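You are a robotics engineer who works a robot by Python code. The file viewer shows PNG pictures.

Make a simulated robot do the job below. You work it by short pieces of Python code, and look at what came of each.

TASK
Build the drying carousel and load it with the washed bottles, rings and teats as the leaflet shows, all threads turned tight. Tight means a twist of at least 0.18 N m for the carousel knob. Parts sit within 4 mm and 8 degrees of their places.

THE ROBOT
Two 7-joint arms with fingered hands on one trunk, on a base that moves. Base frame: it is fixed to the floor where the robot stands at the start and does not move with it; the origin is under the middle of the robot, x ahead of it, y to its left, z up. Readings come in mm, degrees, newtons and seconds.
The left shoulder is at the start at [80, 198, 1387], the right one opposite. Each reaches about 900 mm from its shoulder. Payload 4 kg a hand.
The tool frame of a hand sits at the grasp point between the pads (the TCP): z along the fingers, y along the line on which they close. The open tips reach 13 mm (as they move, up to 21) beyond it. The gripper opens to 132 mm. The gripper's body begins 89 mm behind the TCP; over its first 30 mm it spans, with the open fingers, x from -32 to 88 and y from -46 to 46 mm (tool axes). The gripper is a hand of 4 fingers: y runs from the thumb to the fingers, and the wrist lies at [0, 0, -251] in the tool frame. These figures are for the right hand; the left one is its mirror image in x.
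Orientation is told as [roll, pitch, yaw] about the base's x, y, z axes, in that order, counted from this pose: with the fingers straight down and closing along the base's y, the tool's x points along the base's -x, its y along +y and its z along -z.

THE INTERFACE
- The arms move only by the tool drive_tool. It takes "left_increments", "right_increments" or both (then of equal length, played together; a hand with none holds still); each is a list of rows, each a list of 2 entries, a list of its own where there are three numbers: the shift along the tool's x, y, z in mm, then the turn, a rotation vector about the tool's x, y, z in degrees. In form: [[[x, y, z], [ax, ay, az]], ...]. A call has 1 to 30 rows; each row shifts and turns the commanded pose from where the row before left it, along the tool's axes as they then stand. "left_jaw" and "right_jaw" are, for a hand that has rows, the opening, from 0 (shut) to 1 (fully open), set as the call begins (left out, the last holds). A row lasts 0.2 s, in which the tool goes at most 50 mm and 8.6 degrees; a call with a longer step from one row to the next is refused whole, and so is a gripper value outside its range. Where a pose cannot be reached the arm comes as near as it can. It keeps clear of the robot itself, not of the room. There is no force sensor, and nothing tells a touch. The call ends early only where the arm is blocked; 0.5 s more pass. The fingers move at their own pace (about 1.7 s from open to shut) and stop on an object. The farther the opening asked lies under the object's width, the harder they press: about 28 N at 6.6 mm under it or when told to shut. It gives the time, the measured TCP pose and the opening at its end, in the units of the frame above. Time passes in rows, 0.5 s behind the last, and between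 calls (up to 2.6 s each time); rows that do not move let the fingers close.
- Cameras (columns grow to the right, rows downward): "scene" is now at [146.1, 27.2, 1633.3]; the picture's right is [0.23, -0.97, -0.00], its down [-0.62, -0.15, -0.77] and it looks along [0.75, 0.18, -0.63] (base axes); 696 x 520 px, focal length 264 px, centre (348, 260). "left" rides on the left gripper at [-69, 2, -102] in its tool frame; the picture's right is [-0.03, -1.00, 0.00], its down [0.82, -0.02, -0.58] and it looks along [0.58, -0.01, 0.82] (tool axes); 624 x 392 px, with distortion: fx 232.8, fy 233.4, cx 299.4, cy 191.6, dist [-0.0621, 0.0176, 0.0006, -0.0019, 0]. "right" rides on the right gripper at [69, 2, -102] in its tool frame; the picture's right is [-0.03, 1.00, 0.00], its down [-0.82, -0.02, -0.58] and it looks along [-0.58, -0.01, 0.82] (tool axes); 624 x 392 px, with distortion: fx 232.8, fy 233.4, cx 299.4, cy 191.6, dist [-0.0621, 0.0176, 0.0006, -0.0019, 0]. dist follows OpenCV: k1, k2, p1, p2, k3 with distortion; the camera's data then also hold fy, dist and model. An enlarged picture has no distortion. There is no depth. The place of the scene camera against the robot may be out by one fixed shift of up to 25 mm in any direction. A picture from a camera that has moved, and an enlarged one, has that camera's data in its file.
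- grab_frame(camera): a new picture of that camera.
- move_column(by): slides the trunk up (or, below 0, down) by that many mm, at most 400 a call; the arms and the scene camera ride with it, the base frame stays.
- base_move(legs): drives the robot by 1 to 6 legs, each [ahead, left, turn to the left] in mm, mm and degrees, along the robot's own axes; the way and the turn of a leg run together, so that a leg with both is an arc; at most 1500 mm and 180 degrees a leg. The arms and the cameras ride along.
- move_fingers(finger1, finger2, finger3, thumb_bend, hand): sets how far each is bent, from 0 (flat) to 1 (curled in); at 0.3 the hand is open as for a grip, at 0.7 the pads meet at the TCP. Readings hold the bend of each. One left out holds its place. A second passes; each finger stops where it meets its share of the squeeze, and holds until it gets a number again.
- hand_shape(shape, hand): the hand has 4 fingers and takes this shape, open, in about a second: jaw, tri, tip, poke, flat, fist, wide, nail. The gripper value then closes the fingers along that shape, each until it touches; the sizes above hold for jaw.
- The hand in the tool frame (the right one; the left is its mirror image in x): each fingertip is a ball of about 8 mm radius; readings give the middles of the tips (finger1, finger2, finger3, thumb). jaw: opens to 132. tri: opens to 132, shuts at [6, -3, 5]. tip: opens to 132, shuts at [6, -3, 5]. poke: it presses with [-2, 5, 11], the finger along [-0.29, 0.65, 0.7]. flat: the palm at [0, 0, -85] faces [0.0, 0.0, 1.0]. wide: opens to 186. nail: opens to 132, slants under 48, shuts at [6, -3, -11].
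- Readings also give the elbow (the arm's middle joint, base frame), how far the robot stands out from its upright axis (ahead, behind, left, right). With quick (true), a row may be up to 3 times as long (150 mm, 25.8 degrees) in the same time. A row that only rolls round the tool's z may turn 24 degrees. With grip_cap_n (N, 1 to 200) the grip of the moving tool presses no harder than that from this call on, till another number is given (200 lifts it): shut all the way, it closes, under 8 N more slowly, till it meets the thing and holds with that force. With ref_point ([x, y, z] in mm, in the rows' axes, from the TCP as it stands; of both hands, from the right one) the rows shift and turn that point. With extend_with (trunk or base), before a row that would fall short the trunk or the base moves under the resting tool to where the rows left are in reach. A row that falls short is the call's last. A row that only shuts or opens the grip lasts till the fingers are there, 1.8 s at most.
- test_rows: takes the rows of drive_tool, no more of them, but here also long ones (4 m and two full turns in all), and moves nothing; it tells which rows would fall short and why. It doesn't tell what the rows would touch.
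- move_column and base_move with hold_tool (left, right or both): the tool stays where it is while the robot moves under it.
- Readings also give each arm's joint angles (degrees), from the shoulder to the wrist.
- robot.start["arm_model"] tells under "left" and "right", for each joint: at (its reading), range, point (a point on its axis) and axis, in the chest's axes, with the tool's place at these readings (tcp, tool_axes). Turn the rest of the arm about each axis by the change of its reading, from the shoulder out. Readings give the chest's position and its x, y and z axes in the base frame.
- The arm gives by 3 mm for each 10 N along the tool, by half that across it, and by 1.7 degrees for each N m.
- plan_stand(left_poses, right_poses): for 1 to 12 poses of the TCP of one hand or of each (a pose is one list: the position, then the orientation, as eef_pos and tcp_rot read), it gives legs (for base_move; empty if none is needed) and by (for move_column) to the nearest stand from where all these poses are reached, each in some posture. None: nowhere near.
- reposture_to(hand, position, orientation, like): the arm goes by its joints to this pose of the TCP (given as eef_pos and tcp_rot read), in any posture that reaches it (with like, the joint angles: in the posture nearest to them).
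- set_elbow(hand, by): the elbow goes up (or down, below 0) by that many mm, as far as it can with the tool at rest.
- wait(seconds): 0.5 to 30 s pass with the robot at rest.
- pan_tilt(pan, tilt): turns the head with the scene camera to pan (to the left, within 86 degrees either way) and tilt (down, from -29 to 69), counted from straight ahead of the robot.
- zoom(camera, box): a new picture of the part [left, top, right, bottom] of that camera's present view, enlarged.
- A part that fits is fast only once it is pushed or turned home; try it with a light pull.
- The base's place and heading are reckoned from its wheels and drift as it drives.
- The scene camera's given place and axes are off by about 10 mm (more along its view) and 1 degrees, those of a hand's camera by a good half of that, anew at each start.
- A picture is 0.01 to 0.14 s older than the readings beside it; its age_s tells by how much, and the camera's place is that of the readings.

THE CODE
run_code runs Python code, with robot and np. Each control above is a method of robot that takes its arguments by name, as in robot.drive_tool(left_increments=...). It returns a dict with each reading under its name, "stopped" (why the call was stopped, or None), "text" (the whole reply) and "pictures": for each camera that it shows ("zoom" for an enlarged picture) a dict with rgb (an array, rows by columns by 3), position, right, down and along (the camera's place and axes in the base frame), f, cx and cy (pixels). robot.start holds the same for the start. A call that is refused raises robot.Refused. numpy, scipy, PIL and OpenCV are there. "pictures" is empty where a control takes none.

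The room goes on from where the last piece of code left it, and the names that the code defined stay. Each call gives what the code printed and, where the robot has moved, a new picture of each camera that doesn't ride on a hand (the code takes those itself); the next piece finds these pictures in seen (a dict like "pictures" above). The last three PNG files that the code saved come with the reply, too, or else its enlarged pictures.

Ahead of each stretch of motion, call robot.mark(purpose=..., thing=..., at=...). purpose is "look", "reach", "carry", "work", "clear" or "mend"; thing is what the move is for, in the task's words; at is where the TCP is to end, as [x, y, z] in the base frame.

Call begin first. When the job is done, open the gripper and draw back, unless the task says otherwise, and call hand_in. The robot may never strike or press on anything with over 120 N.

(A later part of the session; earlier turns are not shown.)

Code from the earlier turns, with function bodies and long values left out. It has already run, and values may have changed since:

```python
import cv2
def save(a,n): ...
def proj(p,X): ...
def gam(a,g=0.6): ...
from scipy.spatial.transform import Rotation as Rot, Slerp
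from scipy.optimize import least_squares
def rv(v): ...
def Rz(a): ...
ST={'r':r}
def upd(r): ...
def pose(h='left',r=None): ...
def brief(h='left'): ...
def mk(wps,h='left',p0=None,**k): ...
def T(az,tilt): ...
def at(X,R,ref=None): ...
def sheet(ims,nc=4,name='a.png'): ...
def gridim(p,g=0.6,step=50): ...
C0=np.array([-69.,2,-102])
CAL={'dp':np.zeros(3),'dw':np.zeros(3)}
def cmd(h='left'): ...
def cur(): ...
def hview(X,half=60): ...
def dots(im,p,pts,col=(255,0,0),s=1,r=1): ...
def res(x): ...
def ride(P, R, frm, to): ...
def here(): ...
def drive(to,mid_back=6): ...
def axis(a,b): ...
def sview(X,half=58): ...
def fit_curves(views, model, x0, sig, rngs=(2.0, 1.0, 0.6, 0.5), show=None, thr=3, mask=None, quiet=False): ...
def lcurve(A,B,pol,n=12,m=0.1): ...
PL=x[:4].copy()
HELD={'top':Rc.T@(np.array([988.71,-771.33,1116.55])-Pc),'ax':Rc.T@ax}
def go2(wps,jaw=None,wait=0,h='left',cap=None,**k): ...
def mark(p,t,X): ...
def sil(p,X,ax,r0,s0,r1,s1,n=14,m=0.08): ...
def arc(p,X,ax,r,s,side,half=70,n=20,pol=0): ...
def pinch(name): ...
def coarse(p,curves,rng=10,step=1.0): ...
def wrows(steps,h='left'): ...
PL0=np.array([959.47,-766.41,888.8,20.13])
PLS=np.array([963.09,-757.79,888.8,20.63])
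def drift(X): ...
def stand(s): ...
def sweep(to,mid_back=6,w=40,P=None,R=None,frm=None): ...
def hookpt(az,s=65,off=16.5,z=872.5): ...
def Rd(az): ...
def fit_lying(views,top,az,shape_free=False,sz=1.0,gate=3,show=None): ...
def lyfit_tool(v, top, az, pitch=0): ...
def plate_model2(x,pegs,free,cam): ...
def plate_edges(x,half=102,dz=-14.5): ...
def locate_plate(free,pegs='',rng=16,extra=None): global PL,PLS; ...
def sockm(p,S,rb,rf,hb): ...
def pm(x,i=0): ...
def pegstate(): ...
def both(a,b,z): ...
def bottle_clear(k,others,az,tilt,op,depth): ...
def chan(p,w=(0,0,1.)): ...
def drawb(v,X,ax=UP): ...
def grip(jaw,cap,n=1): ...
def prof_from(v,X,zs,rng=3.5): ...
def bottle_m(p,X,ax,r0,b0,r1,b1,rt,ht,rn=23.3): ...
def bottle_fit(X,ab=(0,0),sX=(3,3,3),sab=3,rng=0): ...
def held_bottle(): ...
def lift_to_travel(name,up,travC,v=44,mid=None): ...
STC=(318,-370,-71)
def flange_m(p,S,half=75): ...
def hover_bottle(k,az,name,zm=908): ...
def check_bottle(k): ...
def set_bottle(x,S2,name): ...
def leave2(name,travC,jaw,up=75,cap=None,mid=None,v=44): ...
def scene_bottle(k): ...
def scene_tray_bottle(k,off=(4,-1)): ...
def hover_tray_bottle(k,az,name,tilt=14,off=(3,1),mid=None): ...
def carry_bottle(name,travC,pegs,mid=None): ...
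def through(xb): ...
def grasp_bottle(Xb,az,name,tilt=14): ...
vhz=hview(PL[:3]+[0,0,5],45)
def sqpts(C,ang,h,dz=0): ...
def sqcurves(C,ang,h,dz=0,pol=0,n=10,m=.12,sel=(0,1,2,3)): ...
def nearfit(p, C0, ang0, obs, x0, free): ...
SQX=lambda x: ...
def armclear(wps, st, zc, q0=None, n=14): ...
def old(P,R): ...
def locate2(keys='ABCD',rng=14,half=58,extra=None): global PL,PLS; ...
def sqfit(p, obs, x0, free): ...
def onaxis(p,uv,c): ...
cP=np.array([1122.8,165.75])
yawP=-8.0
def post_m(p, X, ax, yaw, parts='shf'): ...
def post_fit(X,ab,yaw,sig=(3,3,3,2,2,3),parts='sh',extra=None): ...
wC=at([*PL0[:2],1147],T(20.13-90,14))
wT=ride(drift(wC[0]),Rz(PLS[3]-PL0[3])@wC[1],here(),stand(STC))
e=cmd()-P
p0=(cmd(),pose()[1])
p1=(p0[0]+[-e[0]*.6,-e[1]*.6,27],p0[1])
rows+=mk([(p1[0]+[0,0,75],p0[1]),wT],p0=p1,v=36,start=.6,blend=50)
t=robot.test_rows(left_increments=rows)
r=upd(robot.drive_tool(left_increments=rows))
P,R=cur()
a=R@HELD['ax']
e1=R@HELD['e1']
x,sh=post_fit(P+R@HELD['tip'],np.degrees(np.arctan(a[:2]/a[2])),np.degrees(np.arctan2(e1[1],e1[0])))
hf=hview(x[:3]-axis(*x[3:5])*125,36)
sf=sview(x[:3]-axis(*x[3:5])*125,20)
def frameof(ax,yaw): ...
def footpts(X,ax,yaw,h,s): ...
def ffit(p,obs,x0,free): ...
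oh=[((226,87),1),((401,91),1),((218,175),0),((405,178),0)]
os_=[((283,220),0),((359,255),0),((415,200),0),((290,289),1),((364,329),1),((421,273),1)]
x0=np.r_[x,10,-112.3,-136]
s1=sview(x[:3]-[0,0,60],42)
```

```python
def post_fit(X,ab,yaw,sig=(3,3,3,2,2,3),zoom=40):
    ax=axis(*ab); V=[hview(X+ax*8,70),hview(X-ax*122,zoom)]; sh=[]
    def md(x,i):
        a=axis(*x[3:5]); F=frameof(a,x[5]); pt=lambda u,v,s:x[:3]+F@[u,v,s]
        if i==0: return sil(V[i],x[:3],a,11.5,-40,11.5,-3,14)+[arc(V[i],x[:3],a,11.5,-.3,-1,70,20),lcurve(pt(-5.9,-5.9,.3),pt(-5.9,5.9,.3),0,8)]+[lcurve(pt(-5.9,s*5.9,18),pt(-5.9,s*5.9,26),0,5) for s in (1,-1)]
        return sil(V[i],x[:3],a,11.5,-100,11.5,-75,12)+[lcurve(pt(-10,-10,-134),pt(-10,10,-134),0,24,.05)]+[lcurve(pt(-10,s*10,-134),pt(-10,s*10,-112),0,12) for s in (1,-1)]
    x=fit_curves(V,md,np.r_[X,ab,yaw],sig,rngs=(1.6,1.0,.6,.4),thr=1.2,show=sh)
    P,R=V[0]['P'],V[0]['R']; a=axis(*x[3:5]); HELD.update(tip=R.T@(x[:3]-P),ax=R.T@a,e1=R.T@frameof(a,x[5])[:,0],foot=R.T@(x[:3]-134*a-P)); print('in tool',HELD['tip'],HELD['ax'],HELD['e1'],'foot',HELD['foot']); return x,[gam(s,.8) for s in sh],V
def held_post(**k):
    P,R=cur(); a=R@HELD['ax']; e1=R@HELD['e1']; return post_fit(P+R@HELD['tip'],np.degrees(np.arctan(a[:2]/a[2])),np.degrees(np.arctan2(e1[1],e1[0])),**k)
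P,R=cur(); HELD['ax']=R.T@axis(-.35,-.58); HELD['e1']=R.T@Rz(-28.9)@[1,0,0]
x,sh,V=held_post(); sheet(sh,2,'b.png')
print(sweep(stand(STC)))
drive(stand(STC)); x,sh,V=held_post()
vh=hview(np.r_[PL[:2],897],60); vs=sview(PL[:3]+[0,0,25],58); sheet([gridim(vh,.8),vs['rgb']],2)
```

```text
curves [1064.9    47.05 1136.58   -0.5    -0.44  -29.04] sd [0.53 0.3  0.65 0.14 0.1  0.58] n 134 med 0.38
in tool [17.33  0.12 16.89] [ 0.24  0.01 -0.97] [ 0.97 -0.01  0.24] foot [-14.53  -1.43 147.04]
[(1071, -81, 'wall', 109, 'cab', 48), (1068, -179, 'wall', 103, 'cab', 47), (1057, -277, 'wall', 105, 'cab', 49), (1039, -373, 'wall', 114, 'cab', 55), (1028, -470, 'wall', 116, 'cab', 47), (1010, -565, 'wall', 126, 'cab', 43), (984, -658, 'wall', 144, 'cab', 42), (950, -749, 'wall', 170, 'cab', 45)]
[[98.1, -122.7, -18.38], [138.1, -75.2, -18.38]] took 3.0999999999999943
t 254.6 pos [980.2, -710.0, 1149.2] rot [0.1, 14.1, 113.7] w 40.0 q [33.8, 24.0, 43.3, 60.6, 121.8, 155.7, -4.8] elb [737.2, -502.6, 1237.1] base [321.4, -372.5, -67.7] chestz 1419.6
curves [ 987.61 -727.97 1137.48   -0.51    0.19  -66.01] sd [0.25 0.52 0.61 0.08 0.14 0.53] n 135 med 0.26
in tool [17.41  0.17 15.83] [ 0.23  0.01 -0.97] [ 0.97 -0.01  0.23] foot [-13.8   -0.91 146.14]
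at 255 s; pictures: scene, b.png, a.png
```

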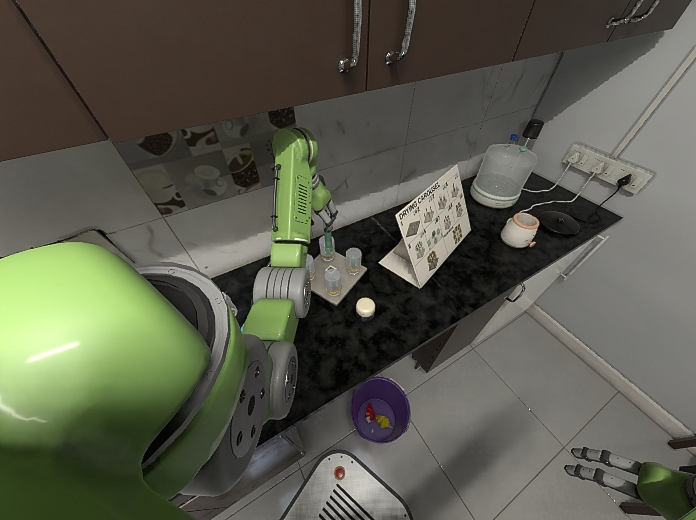

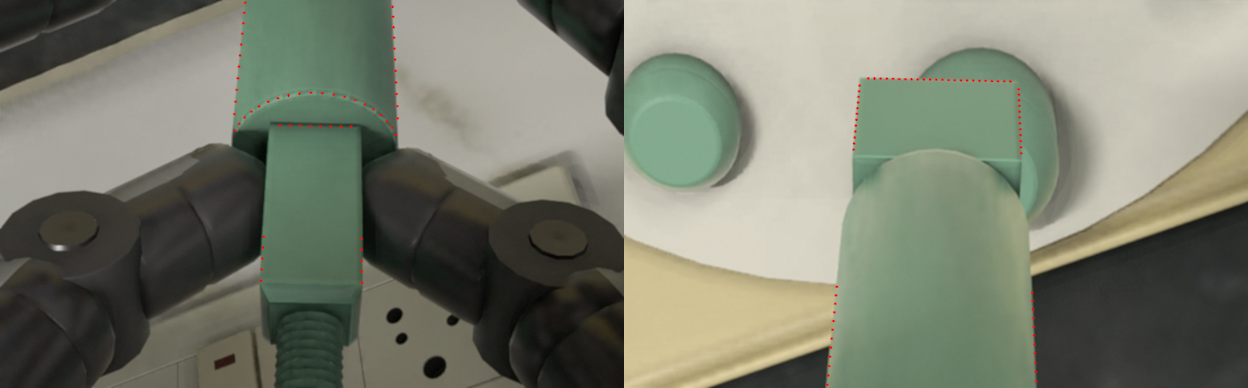

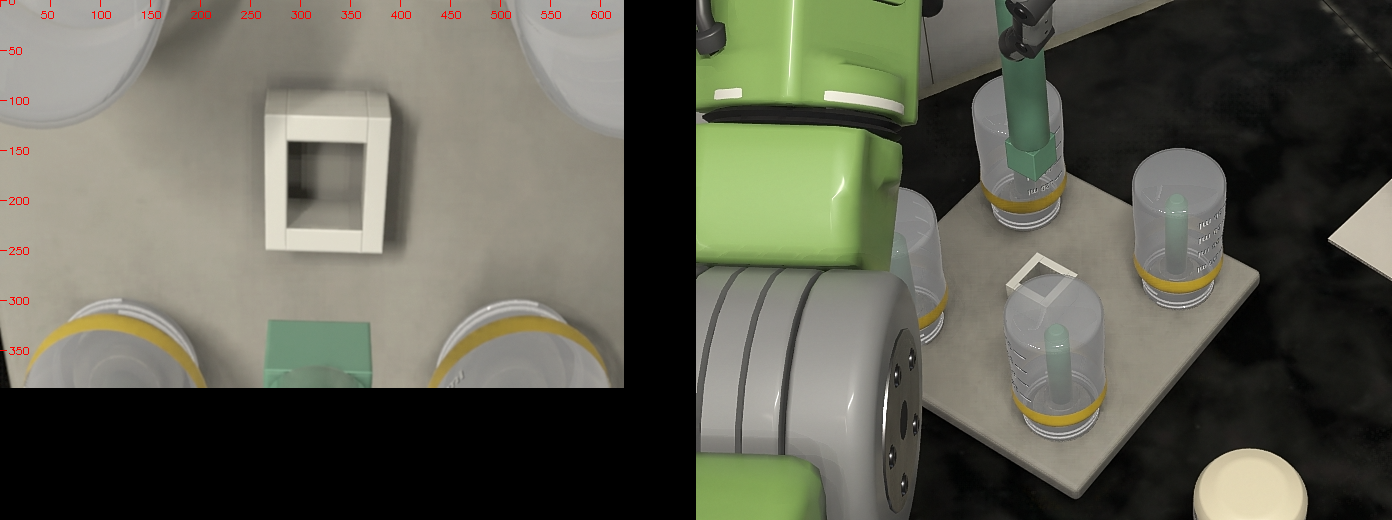

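```python
_=locate2('BCD')
def sock_fit(S0,half=40,sel_o=(0,1,2,3),sel_i=(0,1,2,3),rng=6,sz=.3,vz=None):
    vz=vz or hview(S0[:3],half); sh=[]
    md=lambda s,i=0:sqcurves(s,s[3],15.95,0,0,14,.06,sel_o)+sqcurves(s,s[3],10.3,0,0,14,.08,sel_i)
    S0=np.array(S0,float)
    if rng: d,sc=coarse(vz,md(S0),rng,.5); S0[:3]+=d
    s=fit_curves([vz],md,S0,[3,3,sz,2],rngs=(1.2,.8,.5,.3),thr=2,show=sh); return s,sh[0],vz
S,im,vz=sock_fit(np.r_[PL[:2],896.6,PL[3]]); print(S-np.r_[PL[:2],896.6,PL[3]]); save(im,'a.png')
x,sh,V=held_post()
def align_R(R,ax_t,e1_t,yaw):
    F=np.stack([e1_t,np.cross(ax_t,e1_t),ax_t],1); return Rz(yaw)@F.T
Rp=align_R(pose()[1],HELD['ax'],HELD['e1'],S[3]-90); w=at([S[0],S[1],S[2]+8],Rp,HELD['foot']); print(w[0],np.degrees(Rot.from_matrix(Rp@pose()[1].T).as_rotvec()))
```

```text
coarse [4. 2. 0.] 5.191621826219542
curves [ 988.36 -729.62  888.8    23.24] sd [0.11 0.1  0.05 0.07] n 430 med 0.82
PLS [ 990.46 -729.32  888.8    23.74]
curves [ 990.67 -728.2   896.73   23.76] sd [0.07 0.1  0.29 0.3 ] n 116 med 0.4
[-0.99  2.33  0.13  0.02]
curves [ 987.59 -727.92 1137.55   -0.51    0.19  -66.01] sd [0.25 0.53 0.61 0.08 0.14 0.54] n 135 med 0.25
in tool [17.38  0.17 15.74] [ 0.23  0.01 -0.97] [ 0.97 -0.01  0.23] foot [-13.83  -0.9  146.05]
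[ 982.72 -709.23 1049.99] [ 0.44  0.58 -0.22]
at 255 s; pictures: a.png
```

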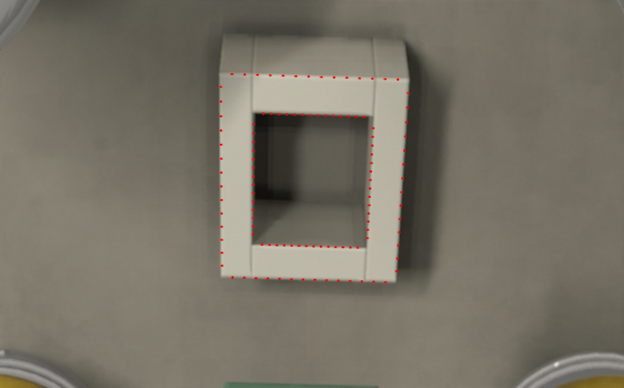

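```python
mark("carry","post",w[0]-[0,0,30])
go2([(w[0]+[0,0,45],Rp),w],v=26,end=.1,blend=15)
def rel_post(S):
    x,sh,V=held_post(zoom=36); a=axis(*x[3:5]); F=x[:3]-134*a
    vz=V[1]; q=dict(vz)
    md=lambda s,i=0:[lcurve(s[:3]+Rz(s[3]-90)@[-15.95,-15.95,0],s[:3]+Rz(s[3]-90)@[-15.95,15.95,0],0,24,.05)]+[lcurve(s[:3]+Rz(s[3]-90)@[-15.95,g*15.95,0],s[:3]+Rz(s[3]-90)@[15.95,g*15.95,0],0,16,.05) for g in (1,-1)]+([lcurve(s[:3]+Rz(s[3]-90)@[-10.3,-10.3,0],s[:3]+Rz(s[3]-90)@[-10.3,10.3,0],0,20,.06)] if F[2]-S[2]>3 else [])
    d,sc=coarse(vz,md(S),3,.3); s2=[]
    s=fit_curves([vz],md,S+[*d,0],[3,3,.15,2],rngs=(.8,.5,.3),thr=2,show=s2)
    dd=F-s[:3]; print('foot-socket world',dd,'along/side',(Rz(90-s[3])@dd)[:2],'yaw',x[5]-(s[3]-90),'tilt',x[3:5],'cmd-meas',cmd()-cur()[0])
    im=s2[0].copy()
    dots(im,vz,footpts(x[:3],a,x[5],10,-134),(255,255,0),r=1.2); vs=sview(S[:3]+[0,0,8],16)
    sheet([im,vs['rgb']],2); return x,F,s
x,F,S1=rel_post(S)
```

```text
rows 7 err [ 2.58 -0.67  0.21] [0.05 0.05 0.22]
t 256.9 pos [985.3, -709.9, 1050.2] rot [0.5, 13.4, 113.8] w 40.0 q [33.9, 24.0, 25.6, 68.1, 137.6, 135.1, 9.9] elb [721.5, -495.1, 1183.4] base [321.4, -372.3, -67.7] chestz 1420.6
curves [ 992.21 -729.44 1038.82    0.01    0.01  -65.73] sd [0.26 0.57 0.67 0.09 0.15 0.62] n 121 med 0.29
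in tool [17.27  0.16 15.6 ] [ 0.23  0.01 -0.97] [ 0.97 -0.01  0.23] foot [-13.81  -1.09 145.94]
curves [ 991.46 -731.21  896.75   23.78] sd [0.09 0.1  0.15 0.46] n 55 med 0.4
foot-socket world [0.73 1.74 8.07] along/side [-1.29  1.37] yaw 0.48625540640477993 tilt [0.01 0.01] cmd-meas [-2.24  1.09 -0.16]
at 257 s; pictures: scene, a.png
```

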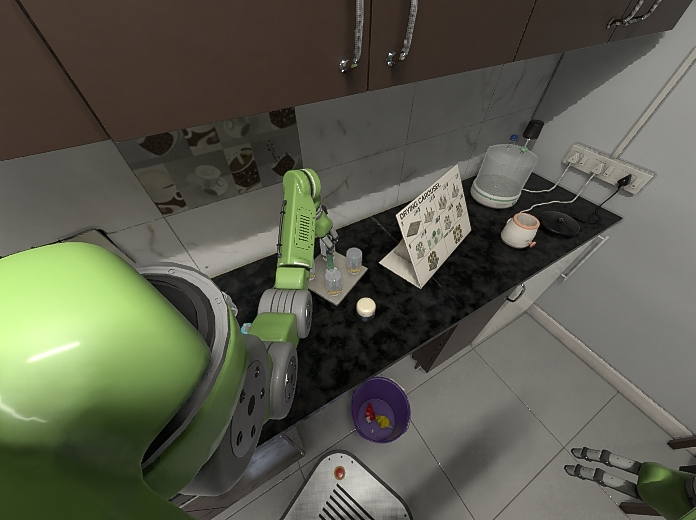

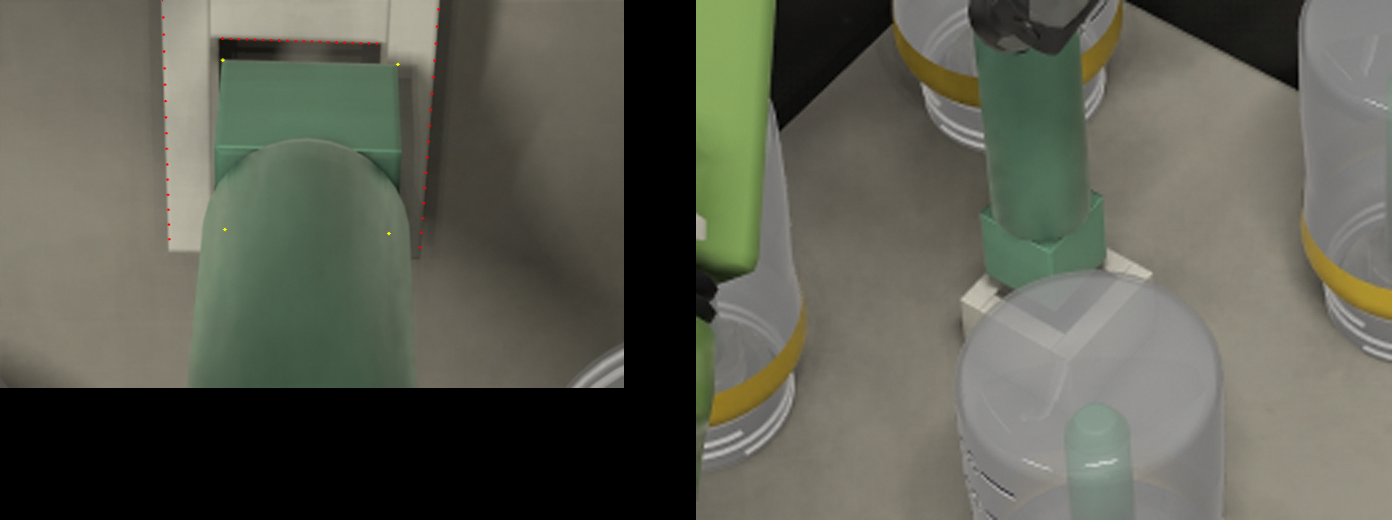

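```python
def scene_rel(x,S):
    vs=sview(S[:3]+[0,0,8],16); a=axis(*x[3:5]); sh=[]
    def mf(d,i=0):
        t=footpts(x[:3]+d,a,x[5],10,-112); b=footpts(x[:3]+d,a,x[5],10,-134); k=np.argsort((t-vs['position'])@vs['right']/((t-vs['position'])@vs['along'])); L,Rr=k[0],k[-1]; N=min(k[1:3],key=lambda j:np.linalg.norm(t[j]-vs['position']))
        return [lcurve(t[L],b[L],0,12,.15),lcurve(t[Rr],b[Rr],0,12,.15),lcurve(b[L],b[L]+(b[N]-b[L])*.5,0,8),lcurve(b[Rr],b[Rr]+(b[N]-b[Rr])*.4,0,8)]+sil(vs,x[:3]+d,a,11.5,-105,11.5,-70,10)
    d0,sc=coarse(vs,mf(np.zeros(3)),5,.5); df=fit_curves([vs],mf,d0,[3,3,.01],rngs=(1,.6,.4),thr=1.5,show=sh,quiet=True)
    ms=lambda d,i=0:[c for j,c in enumerate(sqcurves(S[:3]+d,S[3],15.95,0,0,14,.04)) if j in (1,2)]+[lcurve(p_,p_+(q_-p_)*.3,0,6) for p_,q_ in [(sqpts(S[:3]+d,S[3],15.95)[i1],sqpts(S[:3]+d,S[3],15.95)[0]) for i1 in (1,3)]]
    d1,sc=coarse(vs,ms(np.zeros(3)),5,.5); ds=fit_curves([vs],ms,d1,[3,3,.01],rngs=(1,.6,.4),thr=1.5,quiet=True); im=sh[0]
    for pts,_,_ in ms(ds): dots(im,vs,pts,(0,0,255),r=.8)
    F=x[:3]-134*a; rh=F-cur()[0]-cur()[1]@(C0+CAL['dp']); rh/=-rh[2]; rs=F-vs['position']; rs/=-rs[2]
    k=(rh-rs)[:2]; t=((df-ds)[:2]@k)/(k@k); print('scene diff',(df-ds)[:2],'-> along hand ray',t*rh,'res',(df-ds)[:2]-t*k); return im,t*rh
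im,corr=scene_rel(x,S1); save(im,'b.png')
e=cmd()-cur()[0]; d=-(F-S1[:3]+corr)-0.7*e; print(d,e)
```

```text
scene diff [-1.49  0.94] -> along hand ray [ 0.45 -1.01 -2.41] res [-0.11  1.09]
[ 0.39 -1.49 -5.55] [-2.24  1.09 -0.16]
at 257 s; pictures: scene, b.png
```

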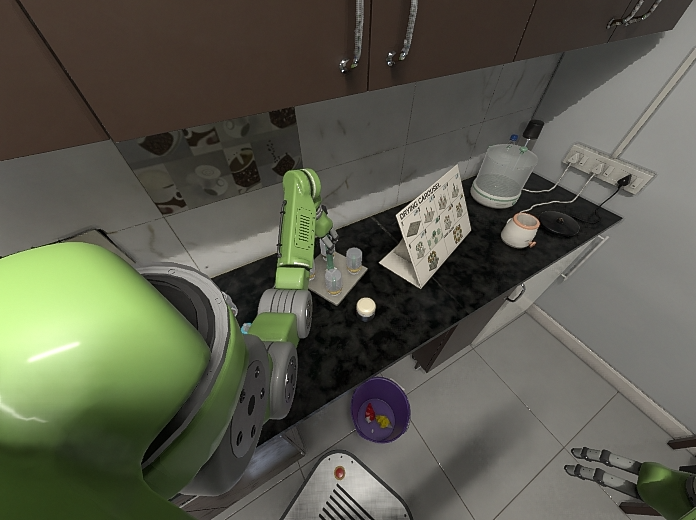

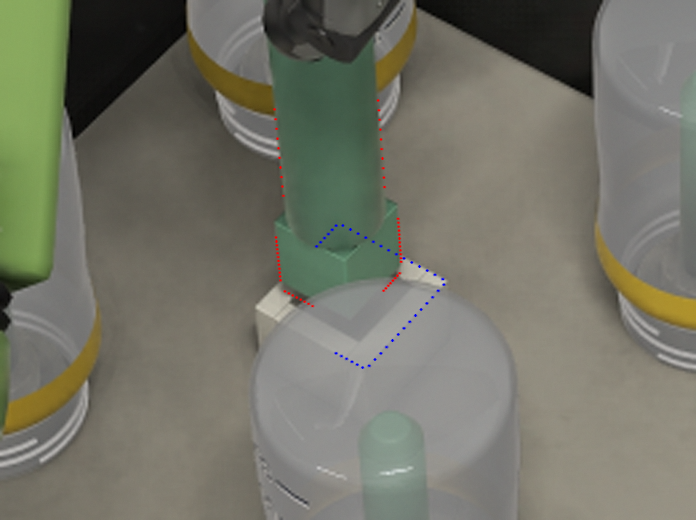

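```python
def scene_rel(x,S):
    vs=sview(S[:3]+[0,0,8],16); a=axis(*x[3:5]); sh=[]
    def mf(d,i=0):
        t=footpts(x[:3]+d,a,x[5],10,-112); b=footpts(x[:3]+d,a,x[5],10,-134); k=np.argsort((t-vs['position'])@vs['right']/((t-vs['position'])@vs['along'])); L,Rr=k[0],k[-1]; N=min(k[1:3],key=lambda j:np.linalg.norm(t[j]-vs['position']))
        return [lcurve(t[L],b[L],0,12,.15),lcurve(t[Rr],b[Rr],0,12,.15),lcurve(b[L],b[N],0,14),lcurve(b[Rr],b[N],0,14)]
    d0,sc=coarse(vs,mf(np.zeros(3)),5,.5); df=fit_curves([vs],mf,d0,[3,3,.01],rngs=(1,.6,.4),thr=1.0,show=sh,quiet=True)
    def ms(d,i=0):
        c=sqpts(S[:3]+d,S[3],15.95); ci=sqpts(S[:3]+d,S[3],10.3)
        return [lcurve(c[2],c[3],0,14),lcurve(c[3],c[0],0,14),lcurve(c[0],c[0]+(c[1]-c[0])*.25,0,6),lcurve(c[2],c[2]+(c[1]-c[2])*.4,0,8),lcurve(ci[2],ci[3],0,10),lcurve(ci[3],ci[0],0,10)]
    d1,sc=coarse(vs,ms(np.zeros(3)),5,.5); ds=fit_curves([vs],ms,d1,[3,3,.01],rngs=(1,.6,.4),thr=1.0,quiet=True); im=sh[0]
    for pts,_,_ in ms(ds): dots(im,vs,pts,(0,0,255),r=.8)
    F=x[:3]-134*a; rh=F-cur()[0]-cur()[1]@(C0+CAL['dp']); rh/=-rh[2]; rs=F-vs['position']; rs/=-rs[2]
    k=(rh-rs)[:2]; t=((df-ds)[:2]@k)/(k@k); print('scene diff',(df-ds)[:2],'-> along hand ray',t*rh,'res',(df-ds)[:2]-t*k,rh,rs); return im,t*rh
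im,corr=scene_rel(x,S1); save(cv2.resize(im[130:430,180:520],None,fx=2.5,fy=2.5,interpolation=cv2.INTER_CUBIC),'b.png')
```

```text
scene diff [0.16 0.05] -> along hand ray [-0.05  0.12  0.28] res [-0.    0.03] [ 0.18 -0.42 -1.  ] [ 0.76 -0.36 -1.  ]
at 257 s; pictures: b.png
```

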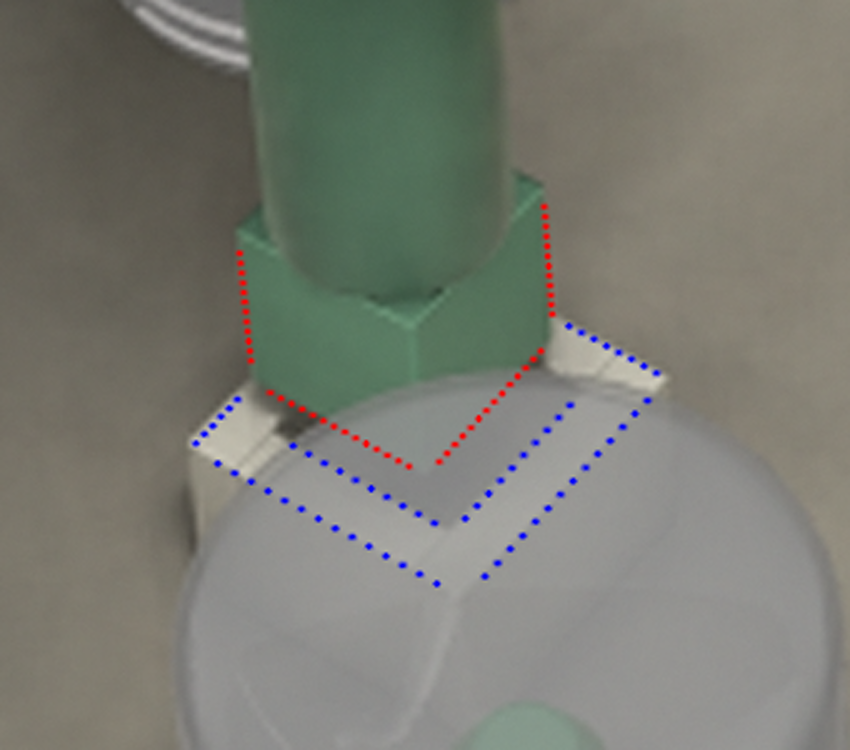

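```python
def wmove(steps,rots=None,ref=None,**k):
    R=pose()[1]; rows=[]
    for i,s in enumerate(steps):
        rw=np.zeros(3) if rots is None else np.array(rots[i],float)
        rows.append([[round(float(v),3) for v in R.T@np.array(s,float)],[round(float(v),3) for v in R.T@rw]]); R=rv(rw)@R
    kw=dict(left_increments=rows,**k)
    if ref is not None: kw['ref_point']=[float(v) for v in ref]
    r=upd(robot.drive_tool(**kw)); brief(); return r
e=cmd()-cur()[0]; d=-(F-S1[:3]+corr)-0.7*e
wmove([[d[0]*.6,d[1]*.6,-3.5],[d[0]*.4,d[1]*.4,-2.5]],[[0,0,-.3],[0,0,-.15]],ref=HELD['foot'])
x,F,S1=rel_post(S1); im,corr=scene_rel(x,S1); save(cv2.resize(im[130:430,180:520],None,fx=2,fy=2,interpolation=cv2.INTER_CUBIC),'b.png')
```

```text
t 257.6 pos [984.3, -712.3, 1043.0] rot [0.5, 13.3, 113.3] w 40.0 q [33.6, 24.7, 24.4, 67.4, 138.8, 133.3, 10.8] elb [723.0, -496.3, 1186.4] base [321.4, -372.3, -67.7] chestz 1420.6
curves [ 992.2  -732.53 1032.2     0.24   -0.53  -66.53] sd [0.26 0.57 0.67 0.09 0.15 0.58] n 125 med 0.33
in tool [17.18  0.16 15.6 ] [ 0.24  0.01 -0.97] [ 0.97 -0.01  0.24] foot [-15.12  -1.04 145.64]
curves [ 992.04 -732.11  896.77   23.63] sd [1.2  2.75 0.15 0.59] n 36 med 0.74
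foot-socket world [-0.39  0.81  1.44] along/side [-0.9  -0.03] yaw -0.16223342587855427 tilt [ 0.24 -0.53] cmd-meas [-0.84  1.08  0.73]
scene diff [-1.14 -0.27] -> along hand ray [ 0.37 -0.85 -2.03] res [ 0.02 -0.15] [ 0.18 -0.42 -1.  ] [ 0.75 -0.36 -1.  ]
at 258 s; pictures: scene, a.png, b.png
```

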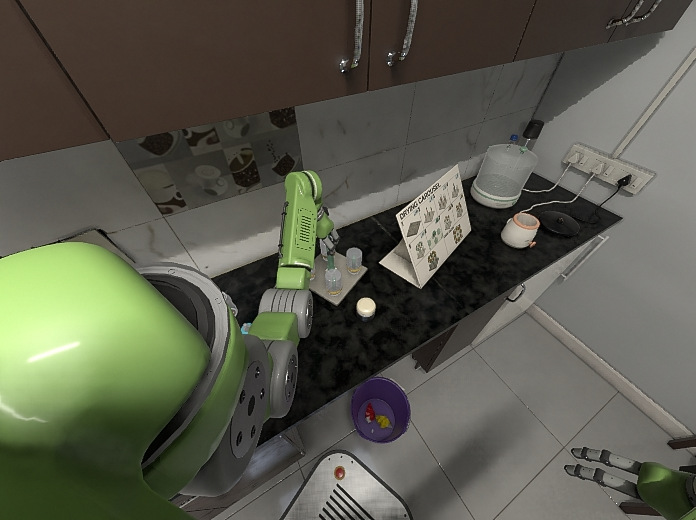

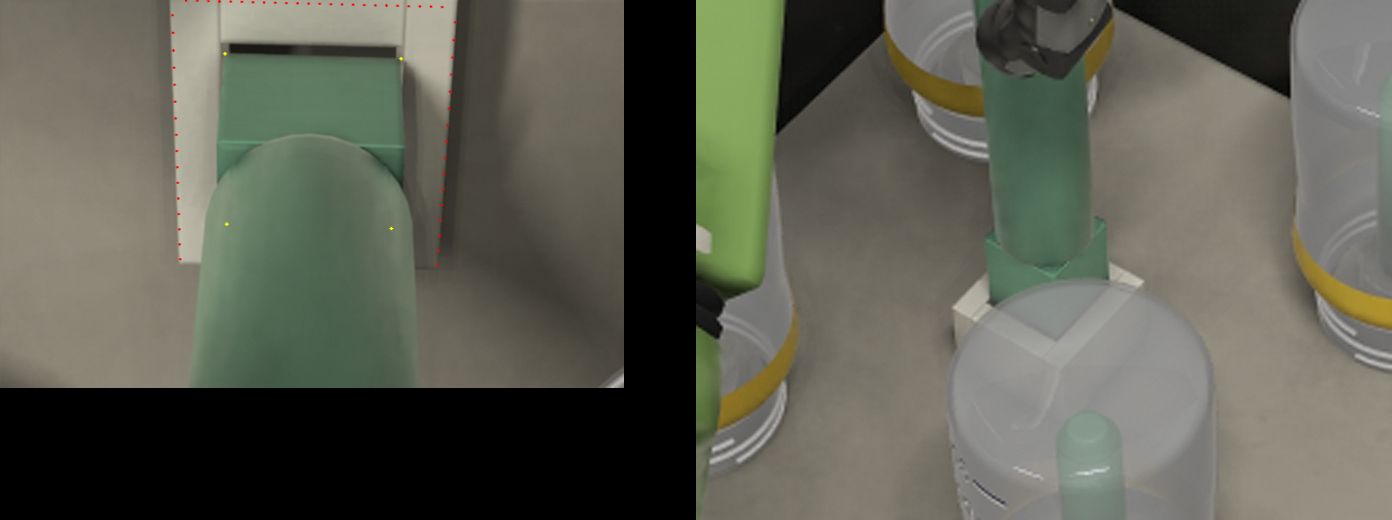

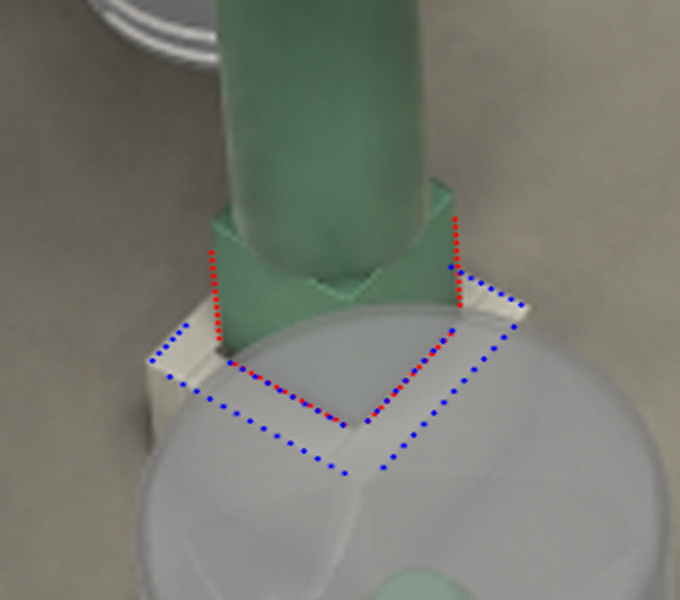

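```python
def rel_post(S,inner=True):
    x,sh,V=held_post(zoom=36); a=axis(*x[3:5]); F=x[:3]-134*a
    vz=hview(S[:3]+[0,0,4],44); dP=V[1]['position']-vz['position']
    def md(s,i=0):
        pt=lambda u,v:s[:3]+Rz(s[3]-90)@[u,v,0]
        return [lcurve(pt(-15.95,-15.95),pt(-15.95,15.95),0,24,.05)]+[lcurve(pt(-15.95,g*15.95),pt(15.95,g*15.95),0,16,.05) for g in (1,-1)]+[lcurve(pt(15.95,g*15.5),pt(15.95,g*13.8),0,4) for g in (1,-1)]+([lcurve(pt(-10.3,-10.3),pt(-10.3,10.3),0,20,.06)] if inner else [])
    d,sc=coarse(vz,md(S),3,.3); s2=[]
    s=fit_curves([vz],md,S+[*d,0],[3,3,.15,2],rngs=(.5,.4,.3),thr=2,show=s2)
    dd=F-s[:3]; print('foot-socket world',dd,'along/side',(Rz(90-s[3])@dd)[:2],'yaw',x[5]-(s[3]-90),'tilt',x[3:5],'cmd-meas',cmd()-cur()[0],dP)
    im=s2[0].copy()
    dots(im,vz,footpts(x[:3],a,x[5],10,-134),(255,255,0),r=1.2); vs=sview(S[:3]+[0,0,8],16)
    sheet([im,vs['rgb']],2); return x,F,s
x,F,S1=rel_post(np.array([991.5,-731.2,896.75,23.7])); im,corr=scene_rel(x,S1); save(cv2.resize(im[130:430,180:520],None,fx=2,fy=2,interpolation=cv2.INTER_CUBIC),'b.png')
```

```text
curves [ 992.19 -732.48 1031.47    0.4    -0.87  -66.1 ] sd [0.26 0.59 0.7  0.09 0.16 0.61] n 123 med 0.41
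in tool [16.96  0.14 16.3 ] [ 0.25  0.01 -0.97] [ 0.97 -0.01  0.25] foot [-16.19  -1.02 146.13]
curves [ 991.51 -731.01  896.78   23.87] sd [0.09 0.08 0.15 0.31] n 88 med 0.56
foot-socket world [-0.25  0.56  0.71] along/side [-0.61 -0.  ] yaw 0.033974483046065984 tilt [ 0.4  -0.87] cmd-meas [-0.84  1.08  0.73] [0. 0. 0.]
scene diff [-0.76 -0.19] -> along hand ray [ 0.24 -0.56 -1.35] res [ 0.01 -0.12] [ 0.18 -0.41 -1.  ] [ 0.75 -0.36 -1.  ]
at 258 s; pictures: scene, a.png, b.png
```

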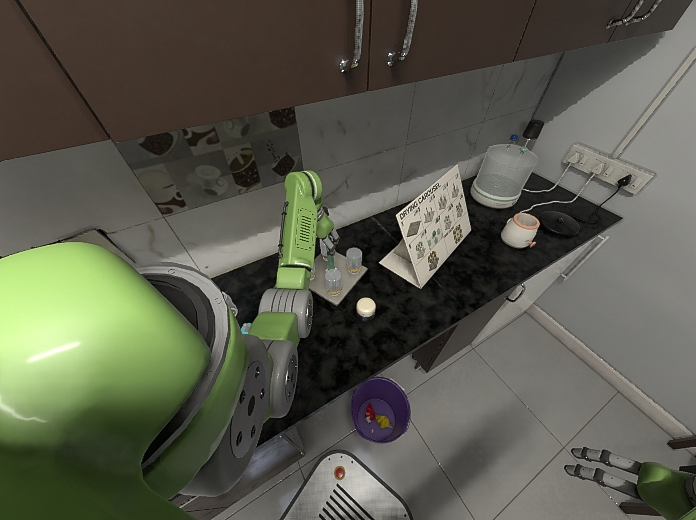

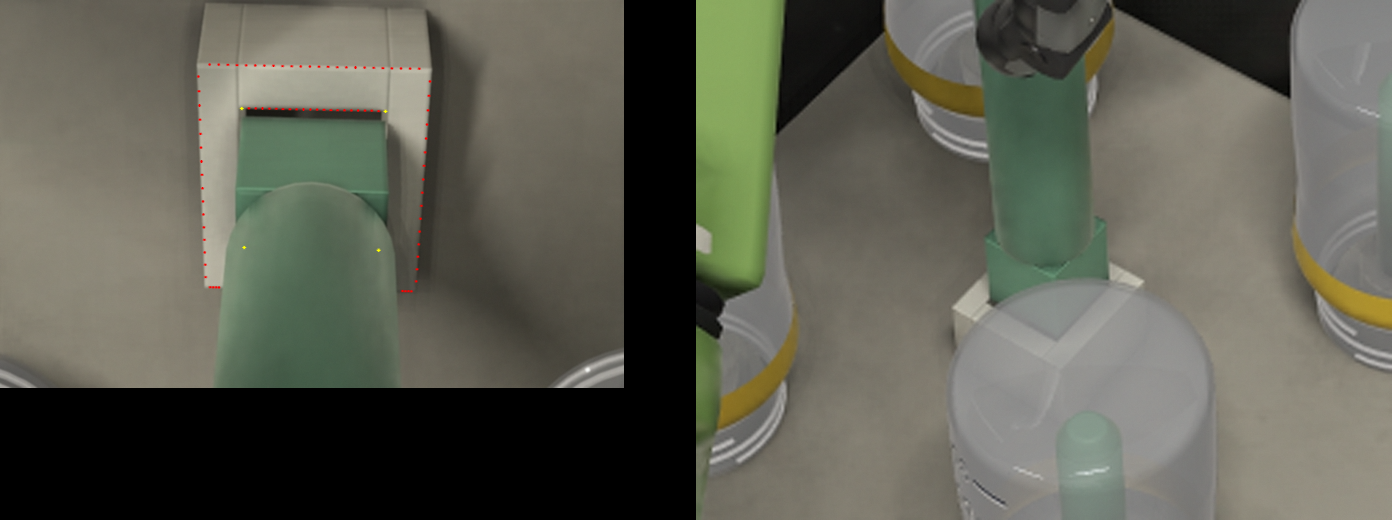

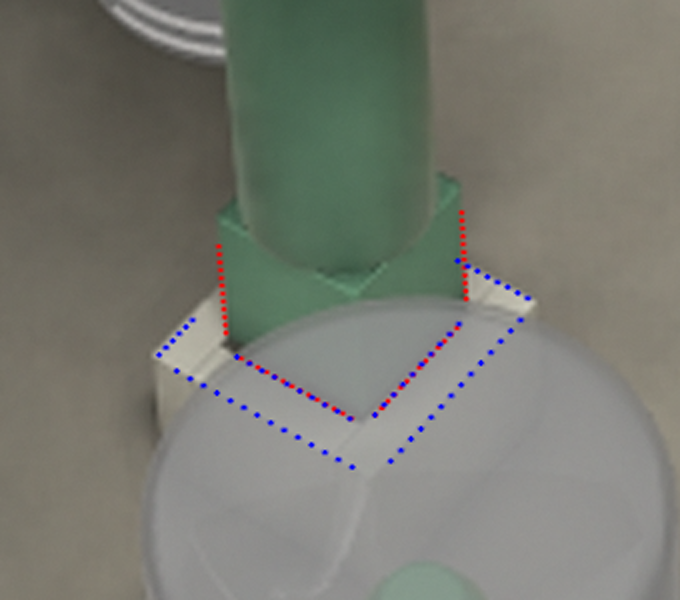

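```python
P,R=V0=(hview(S1[:3],44)['P'],hview(S1[:3],44)['R'])
ft=np.array([-13.81,-1.09,145.94]); tp_=np.array([17.27,0.16,15.6]); a=R@(tp_-ft); a/=np.linalg.norm(a); X=P+R@tp_; yw=S1[3]-90
F=X-134*a; print('by earlier hold',F-S1[:3],(Rz(90-S1[3])@(F-S1[:3]))[:2],np.degrees(a[:2]))
vz=hview(S1[:3]+[0,0,10],28); im=gridim(vz,.8); dots(im,vz,footpts(X,a,yw,10,-134),(255,255,0),r=1.2); dots(im,vz,footpts(X,a,yw,10,-112),(255,255,0),r=1.2); dots(im,vz,sqpts(S1,S1[3],10.3),r=1.2)
vs=sview(S1[:3]+[0,0,8],12); i2=gridim(vs,.8); off=np.array([-3.3,.9,0])
sheet([im,i2],2)
```

```text
by earlier hold [ 0.71 -1.5   1.44] [1.66 0.04] [ 0.01 -0.04]
at 258 s; pictures: a.png
```

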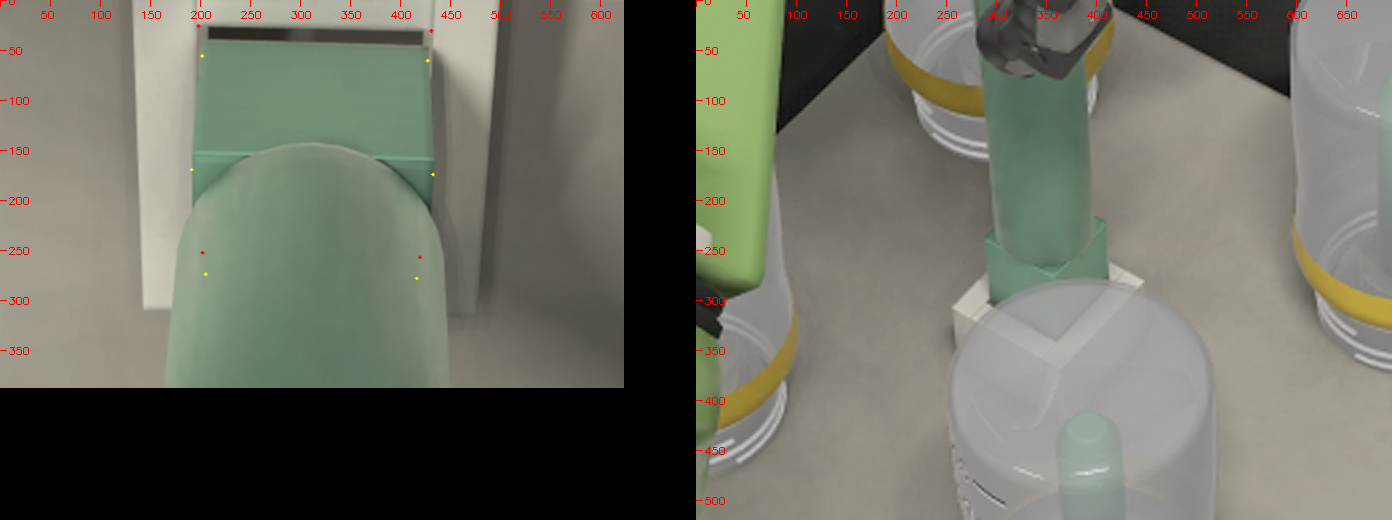

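```python
mark("carry","post",pose()[0]-[0,0,23])
wmove([[-.1,.2,-2],[0,0,-3],[0,0,-4]])
def depth_post(S):
    P,R=cur(); vz=hview(S[:3]+[0,0,10],36); im=gridim(vz,.8); X=vz['P']+vz['R']@tp_; a=(X-np.r_[S[:2],X[2]-134]); a/=np.linalg.norm(a)
    dots(im,vz,footpts(X,a,S[3]-90,10,-112),(255,255,0),r=1.2); dots(im,vz,sqpts(S,S[3],10.3),r=1.2)
    print('shoulder',X,'foot depth',S[2]-(X[2]-134),'cmd-meas',cmd()-P,ST['r']['left_fingertips'])
    sheet([im,sview(S[:3]+[0,0,8],14)['rgb'],gam(hview(X+[0,0,8],70)['rgb'],.8)],2)
depth_post(S1)
```

```text
t 258.5 pos [985.0, -711.5, 1035.5] rot [0.5, 13.4, 113.3] w 40.0 q [33.7, 24.2, 23.6, 67.9, 139.9, 131.7, 11.6] elb [721.2, -493.3, 1177.9] base [321.4, -372.3, -67.7] chestz 1420.6
shoulder [ 990.7  -730.45 1024.12] foot depth 6.656703196151284 cmd-meas [-0.41 -0.13 -0.48] [[-18.2, 27.1, 5.2], [17.7, 13.0, 6.2], [18.1, -11.5, 6.1], [-18.7, -27.9, 5.6]]
at 259 s; pictures: scene, a.png
```

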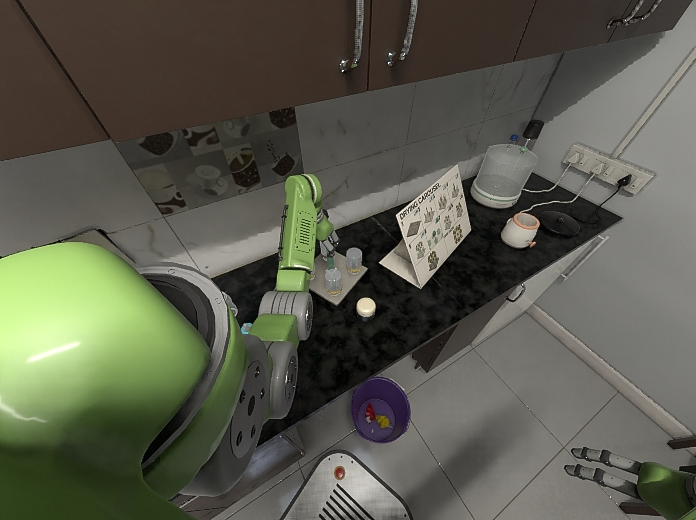

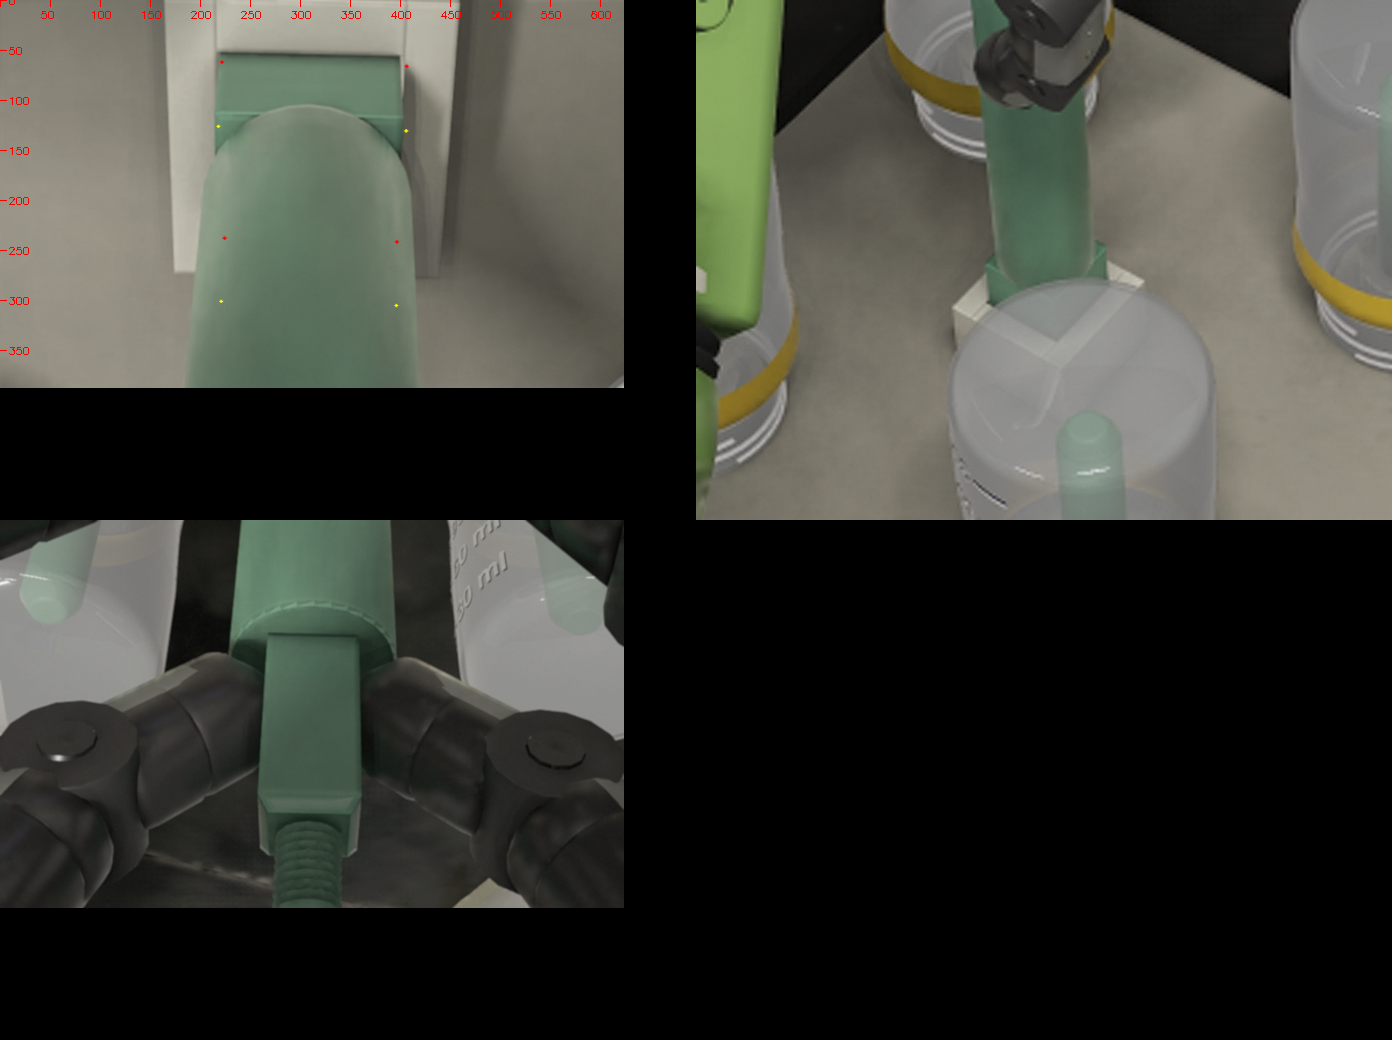

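```python
mark("work","post",pose()[0]-[0,0,16])
wmove([[.4,-.3,-5],[.2,-.2,-6],[0,0,-5],[0,0,-3],[0,0,-1.5]]); depth_post(S1)
```

```text
t 259.9 pos [984.1, -712.5, 1020.5] rot [0.3, 14.2, 113.2] w 40.0 q [33.8, 24.9, 21.0, 68.7, 141.9, 128.9, 13.3] elb [718.0, -493.0, 1171.0] base [321.4, -372.3, -67.7] chestz 1414.7
shoulder [ 990.55 -731.38 1011.47] foot depth 19.310506260375405 cmd-meas [ 0.61 -0.16 -7.52] [[-18.2, 27.1, 5.2], [17.7, 13.0, 6.2], [18.1, -11.5, 6.1], [-18.7, -27.9, 5.6]]
at 260 s; pictures: scene, a.png
```

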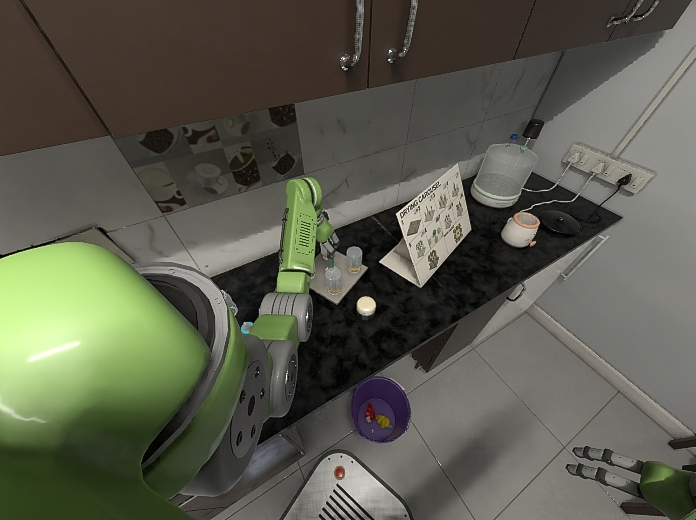

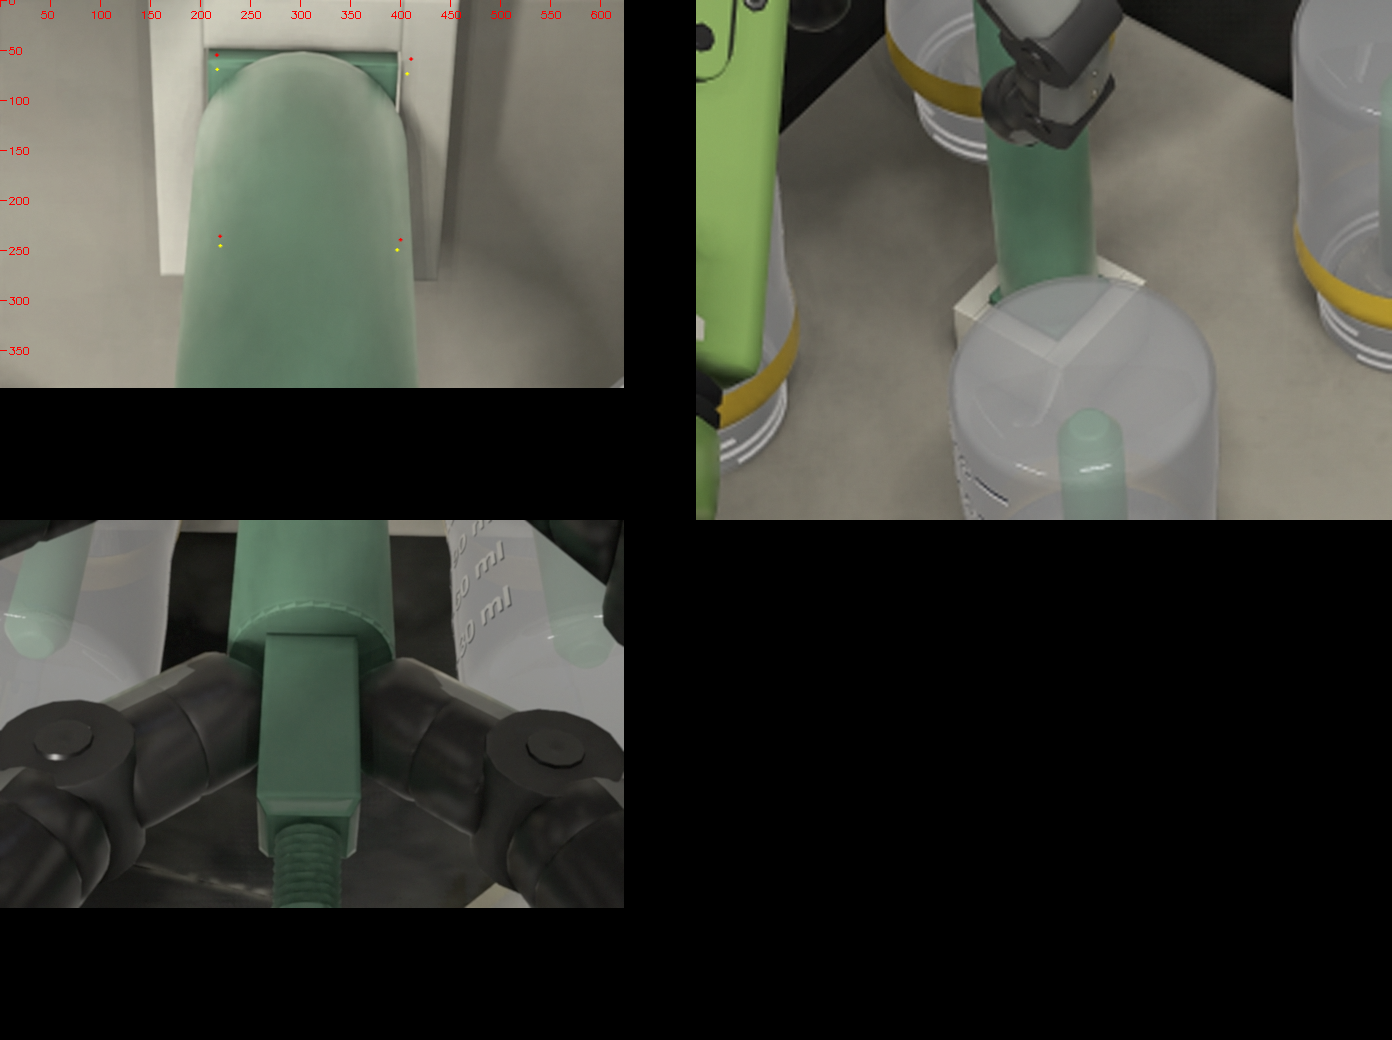

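```python
oh=[((231,44),'o'),((422,156),'o'),((373,328),'o'),((194,232),'o'),((259,98),'i'),((380,170),'i'),((349,283),'i'),((233,219),'i'),((444,118),'b'),((272,8),'b')]
xq,_=nearfit(vhz,None,None,oh,[987,-732,897,23.5,16,10,0],[0,1,2,3,4,5]); print(xq)
im=cv2.resize(gam(vhz['rgb'],.7)[40:340,180:460],None,fx=3,fy=3,interpolation=cv2.INTER_CUBIC); q=dict(vhz); q.update(cx=(vhz['cx']-180)*3,cy=(vhz['cy']-40)*3,f=vhz['f']*3)
for dz,col in ((-18,(0,255,0)),(-20,(255,0,0)),(-22,(0,0,255))):
    for pts,_,_ in sqcurves(xq,xq[3],xq[5],dz,0,6,0): dots(im,q,pts,col,r=1.5)
save(im,'a.png')
vs=sview(drift([1010,-1010,950]),50); save(vs['rgb'],'b.png')
```

```text
[ 987.07 -732.09  897.22   23.67   15.9    10.36    0.  ]
at 260 s; pictures: a.png, b.png
```

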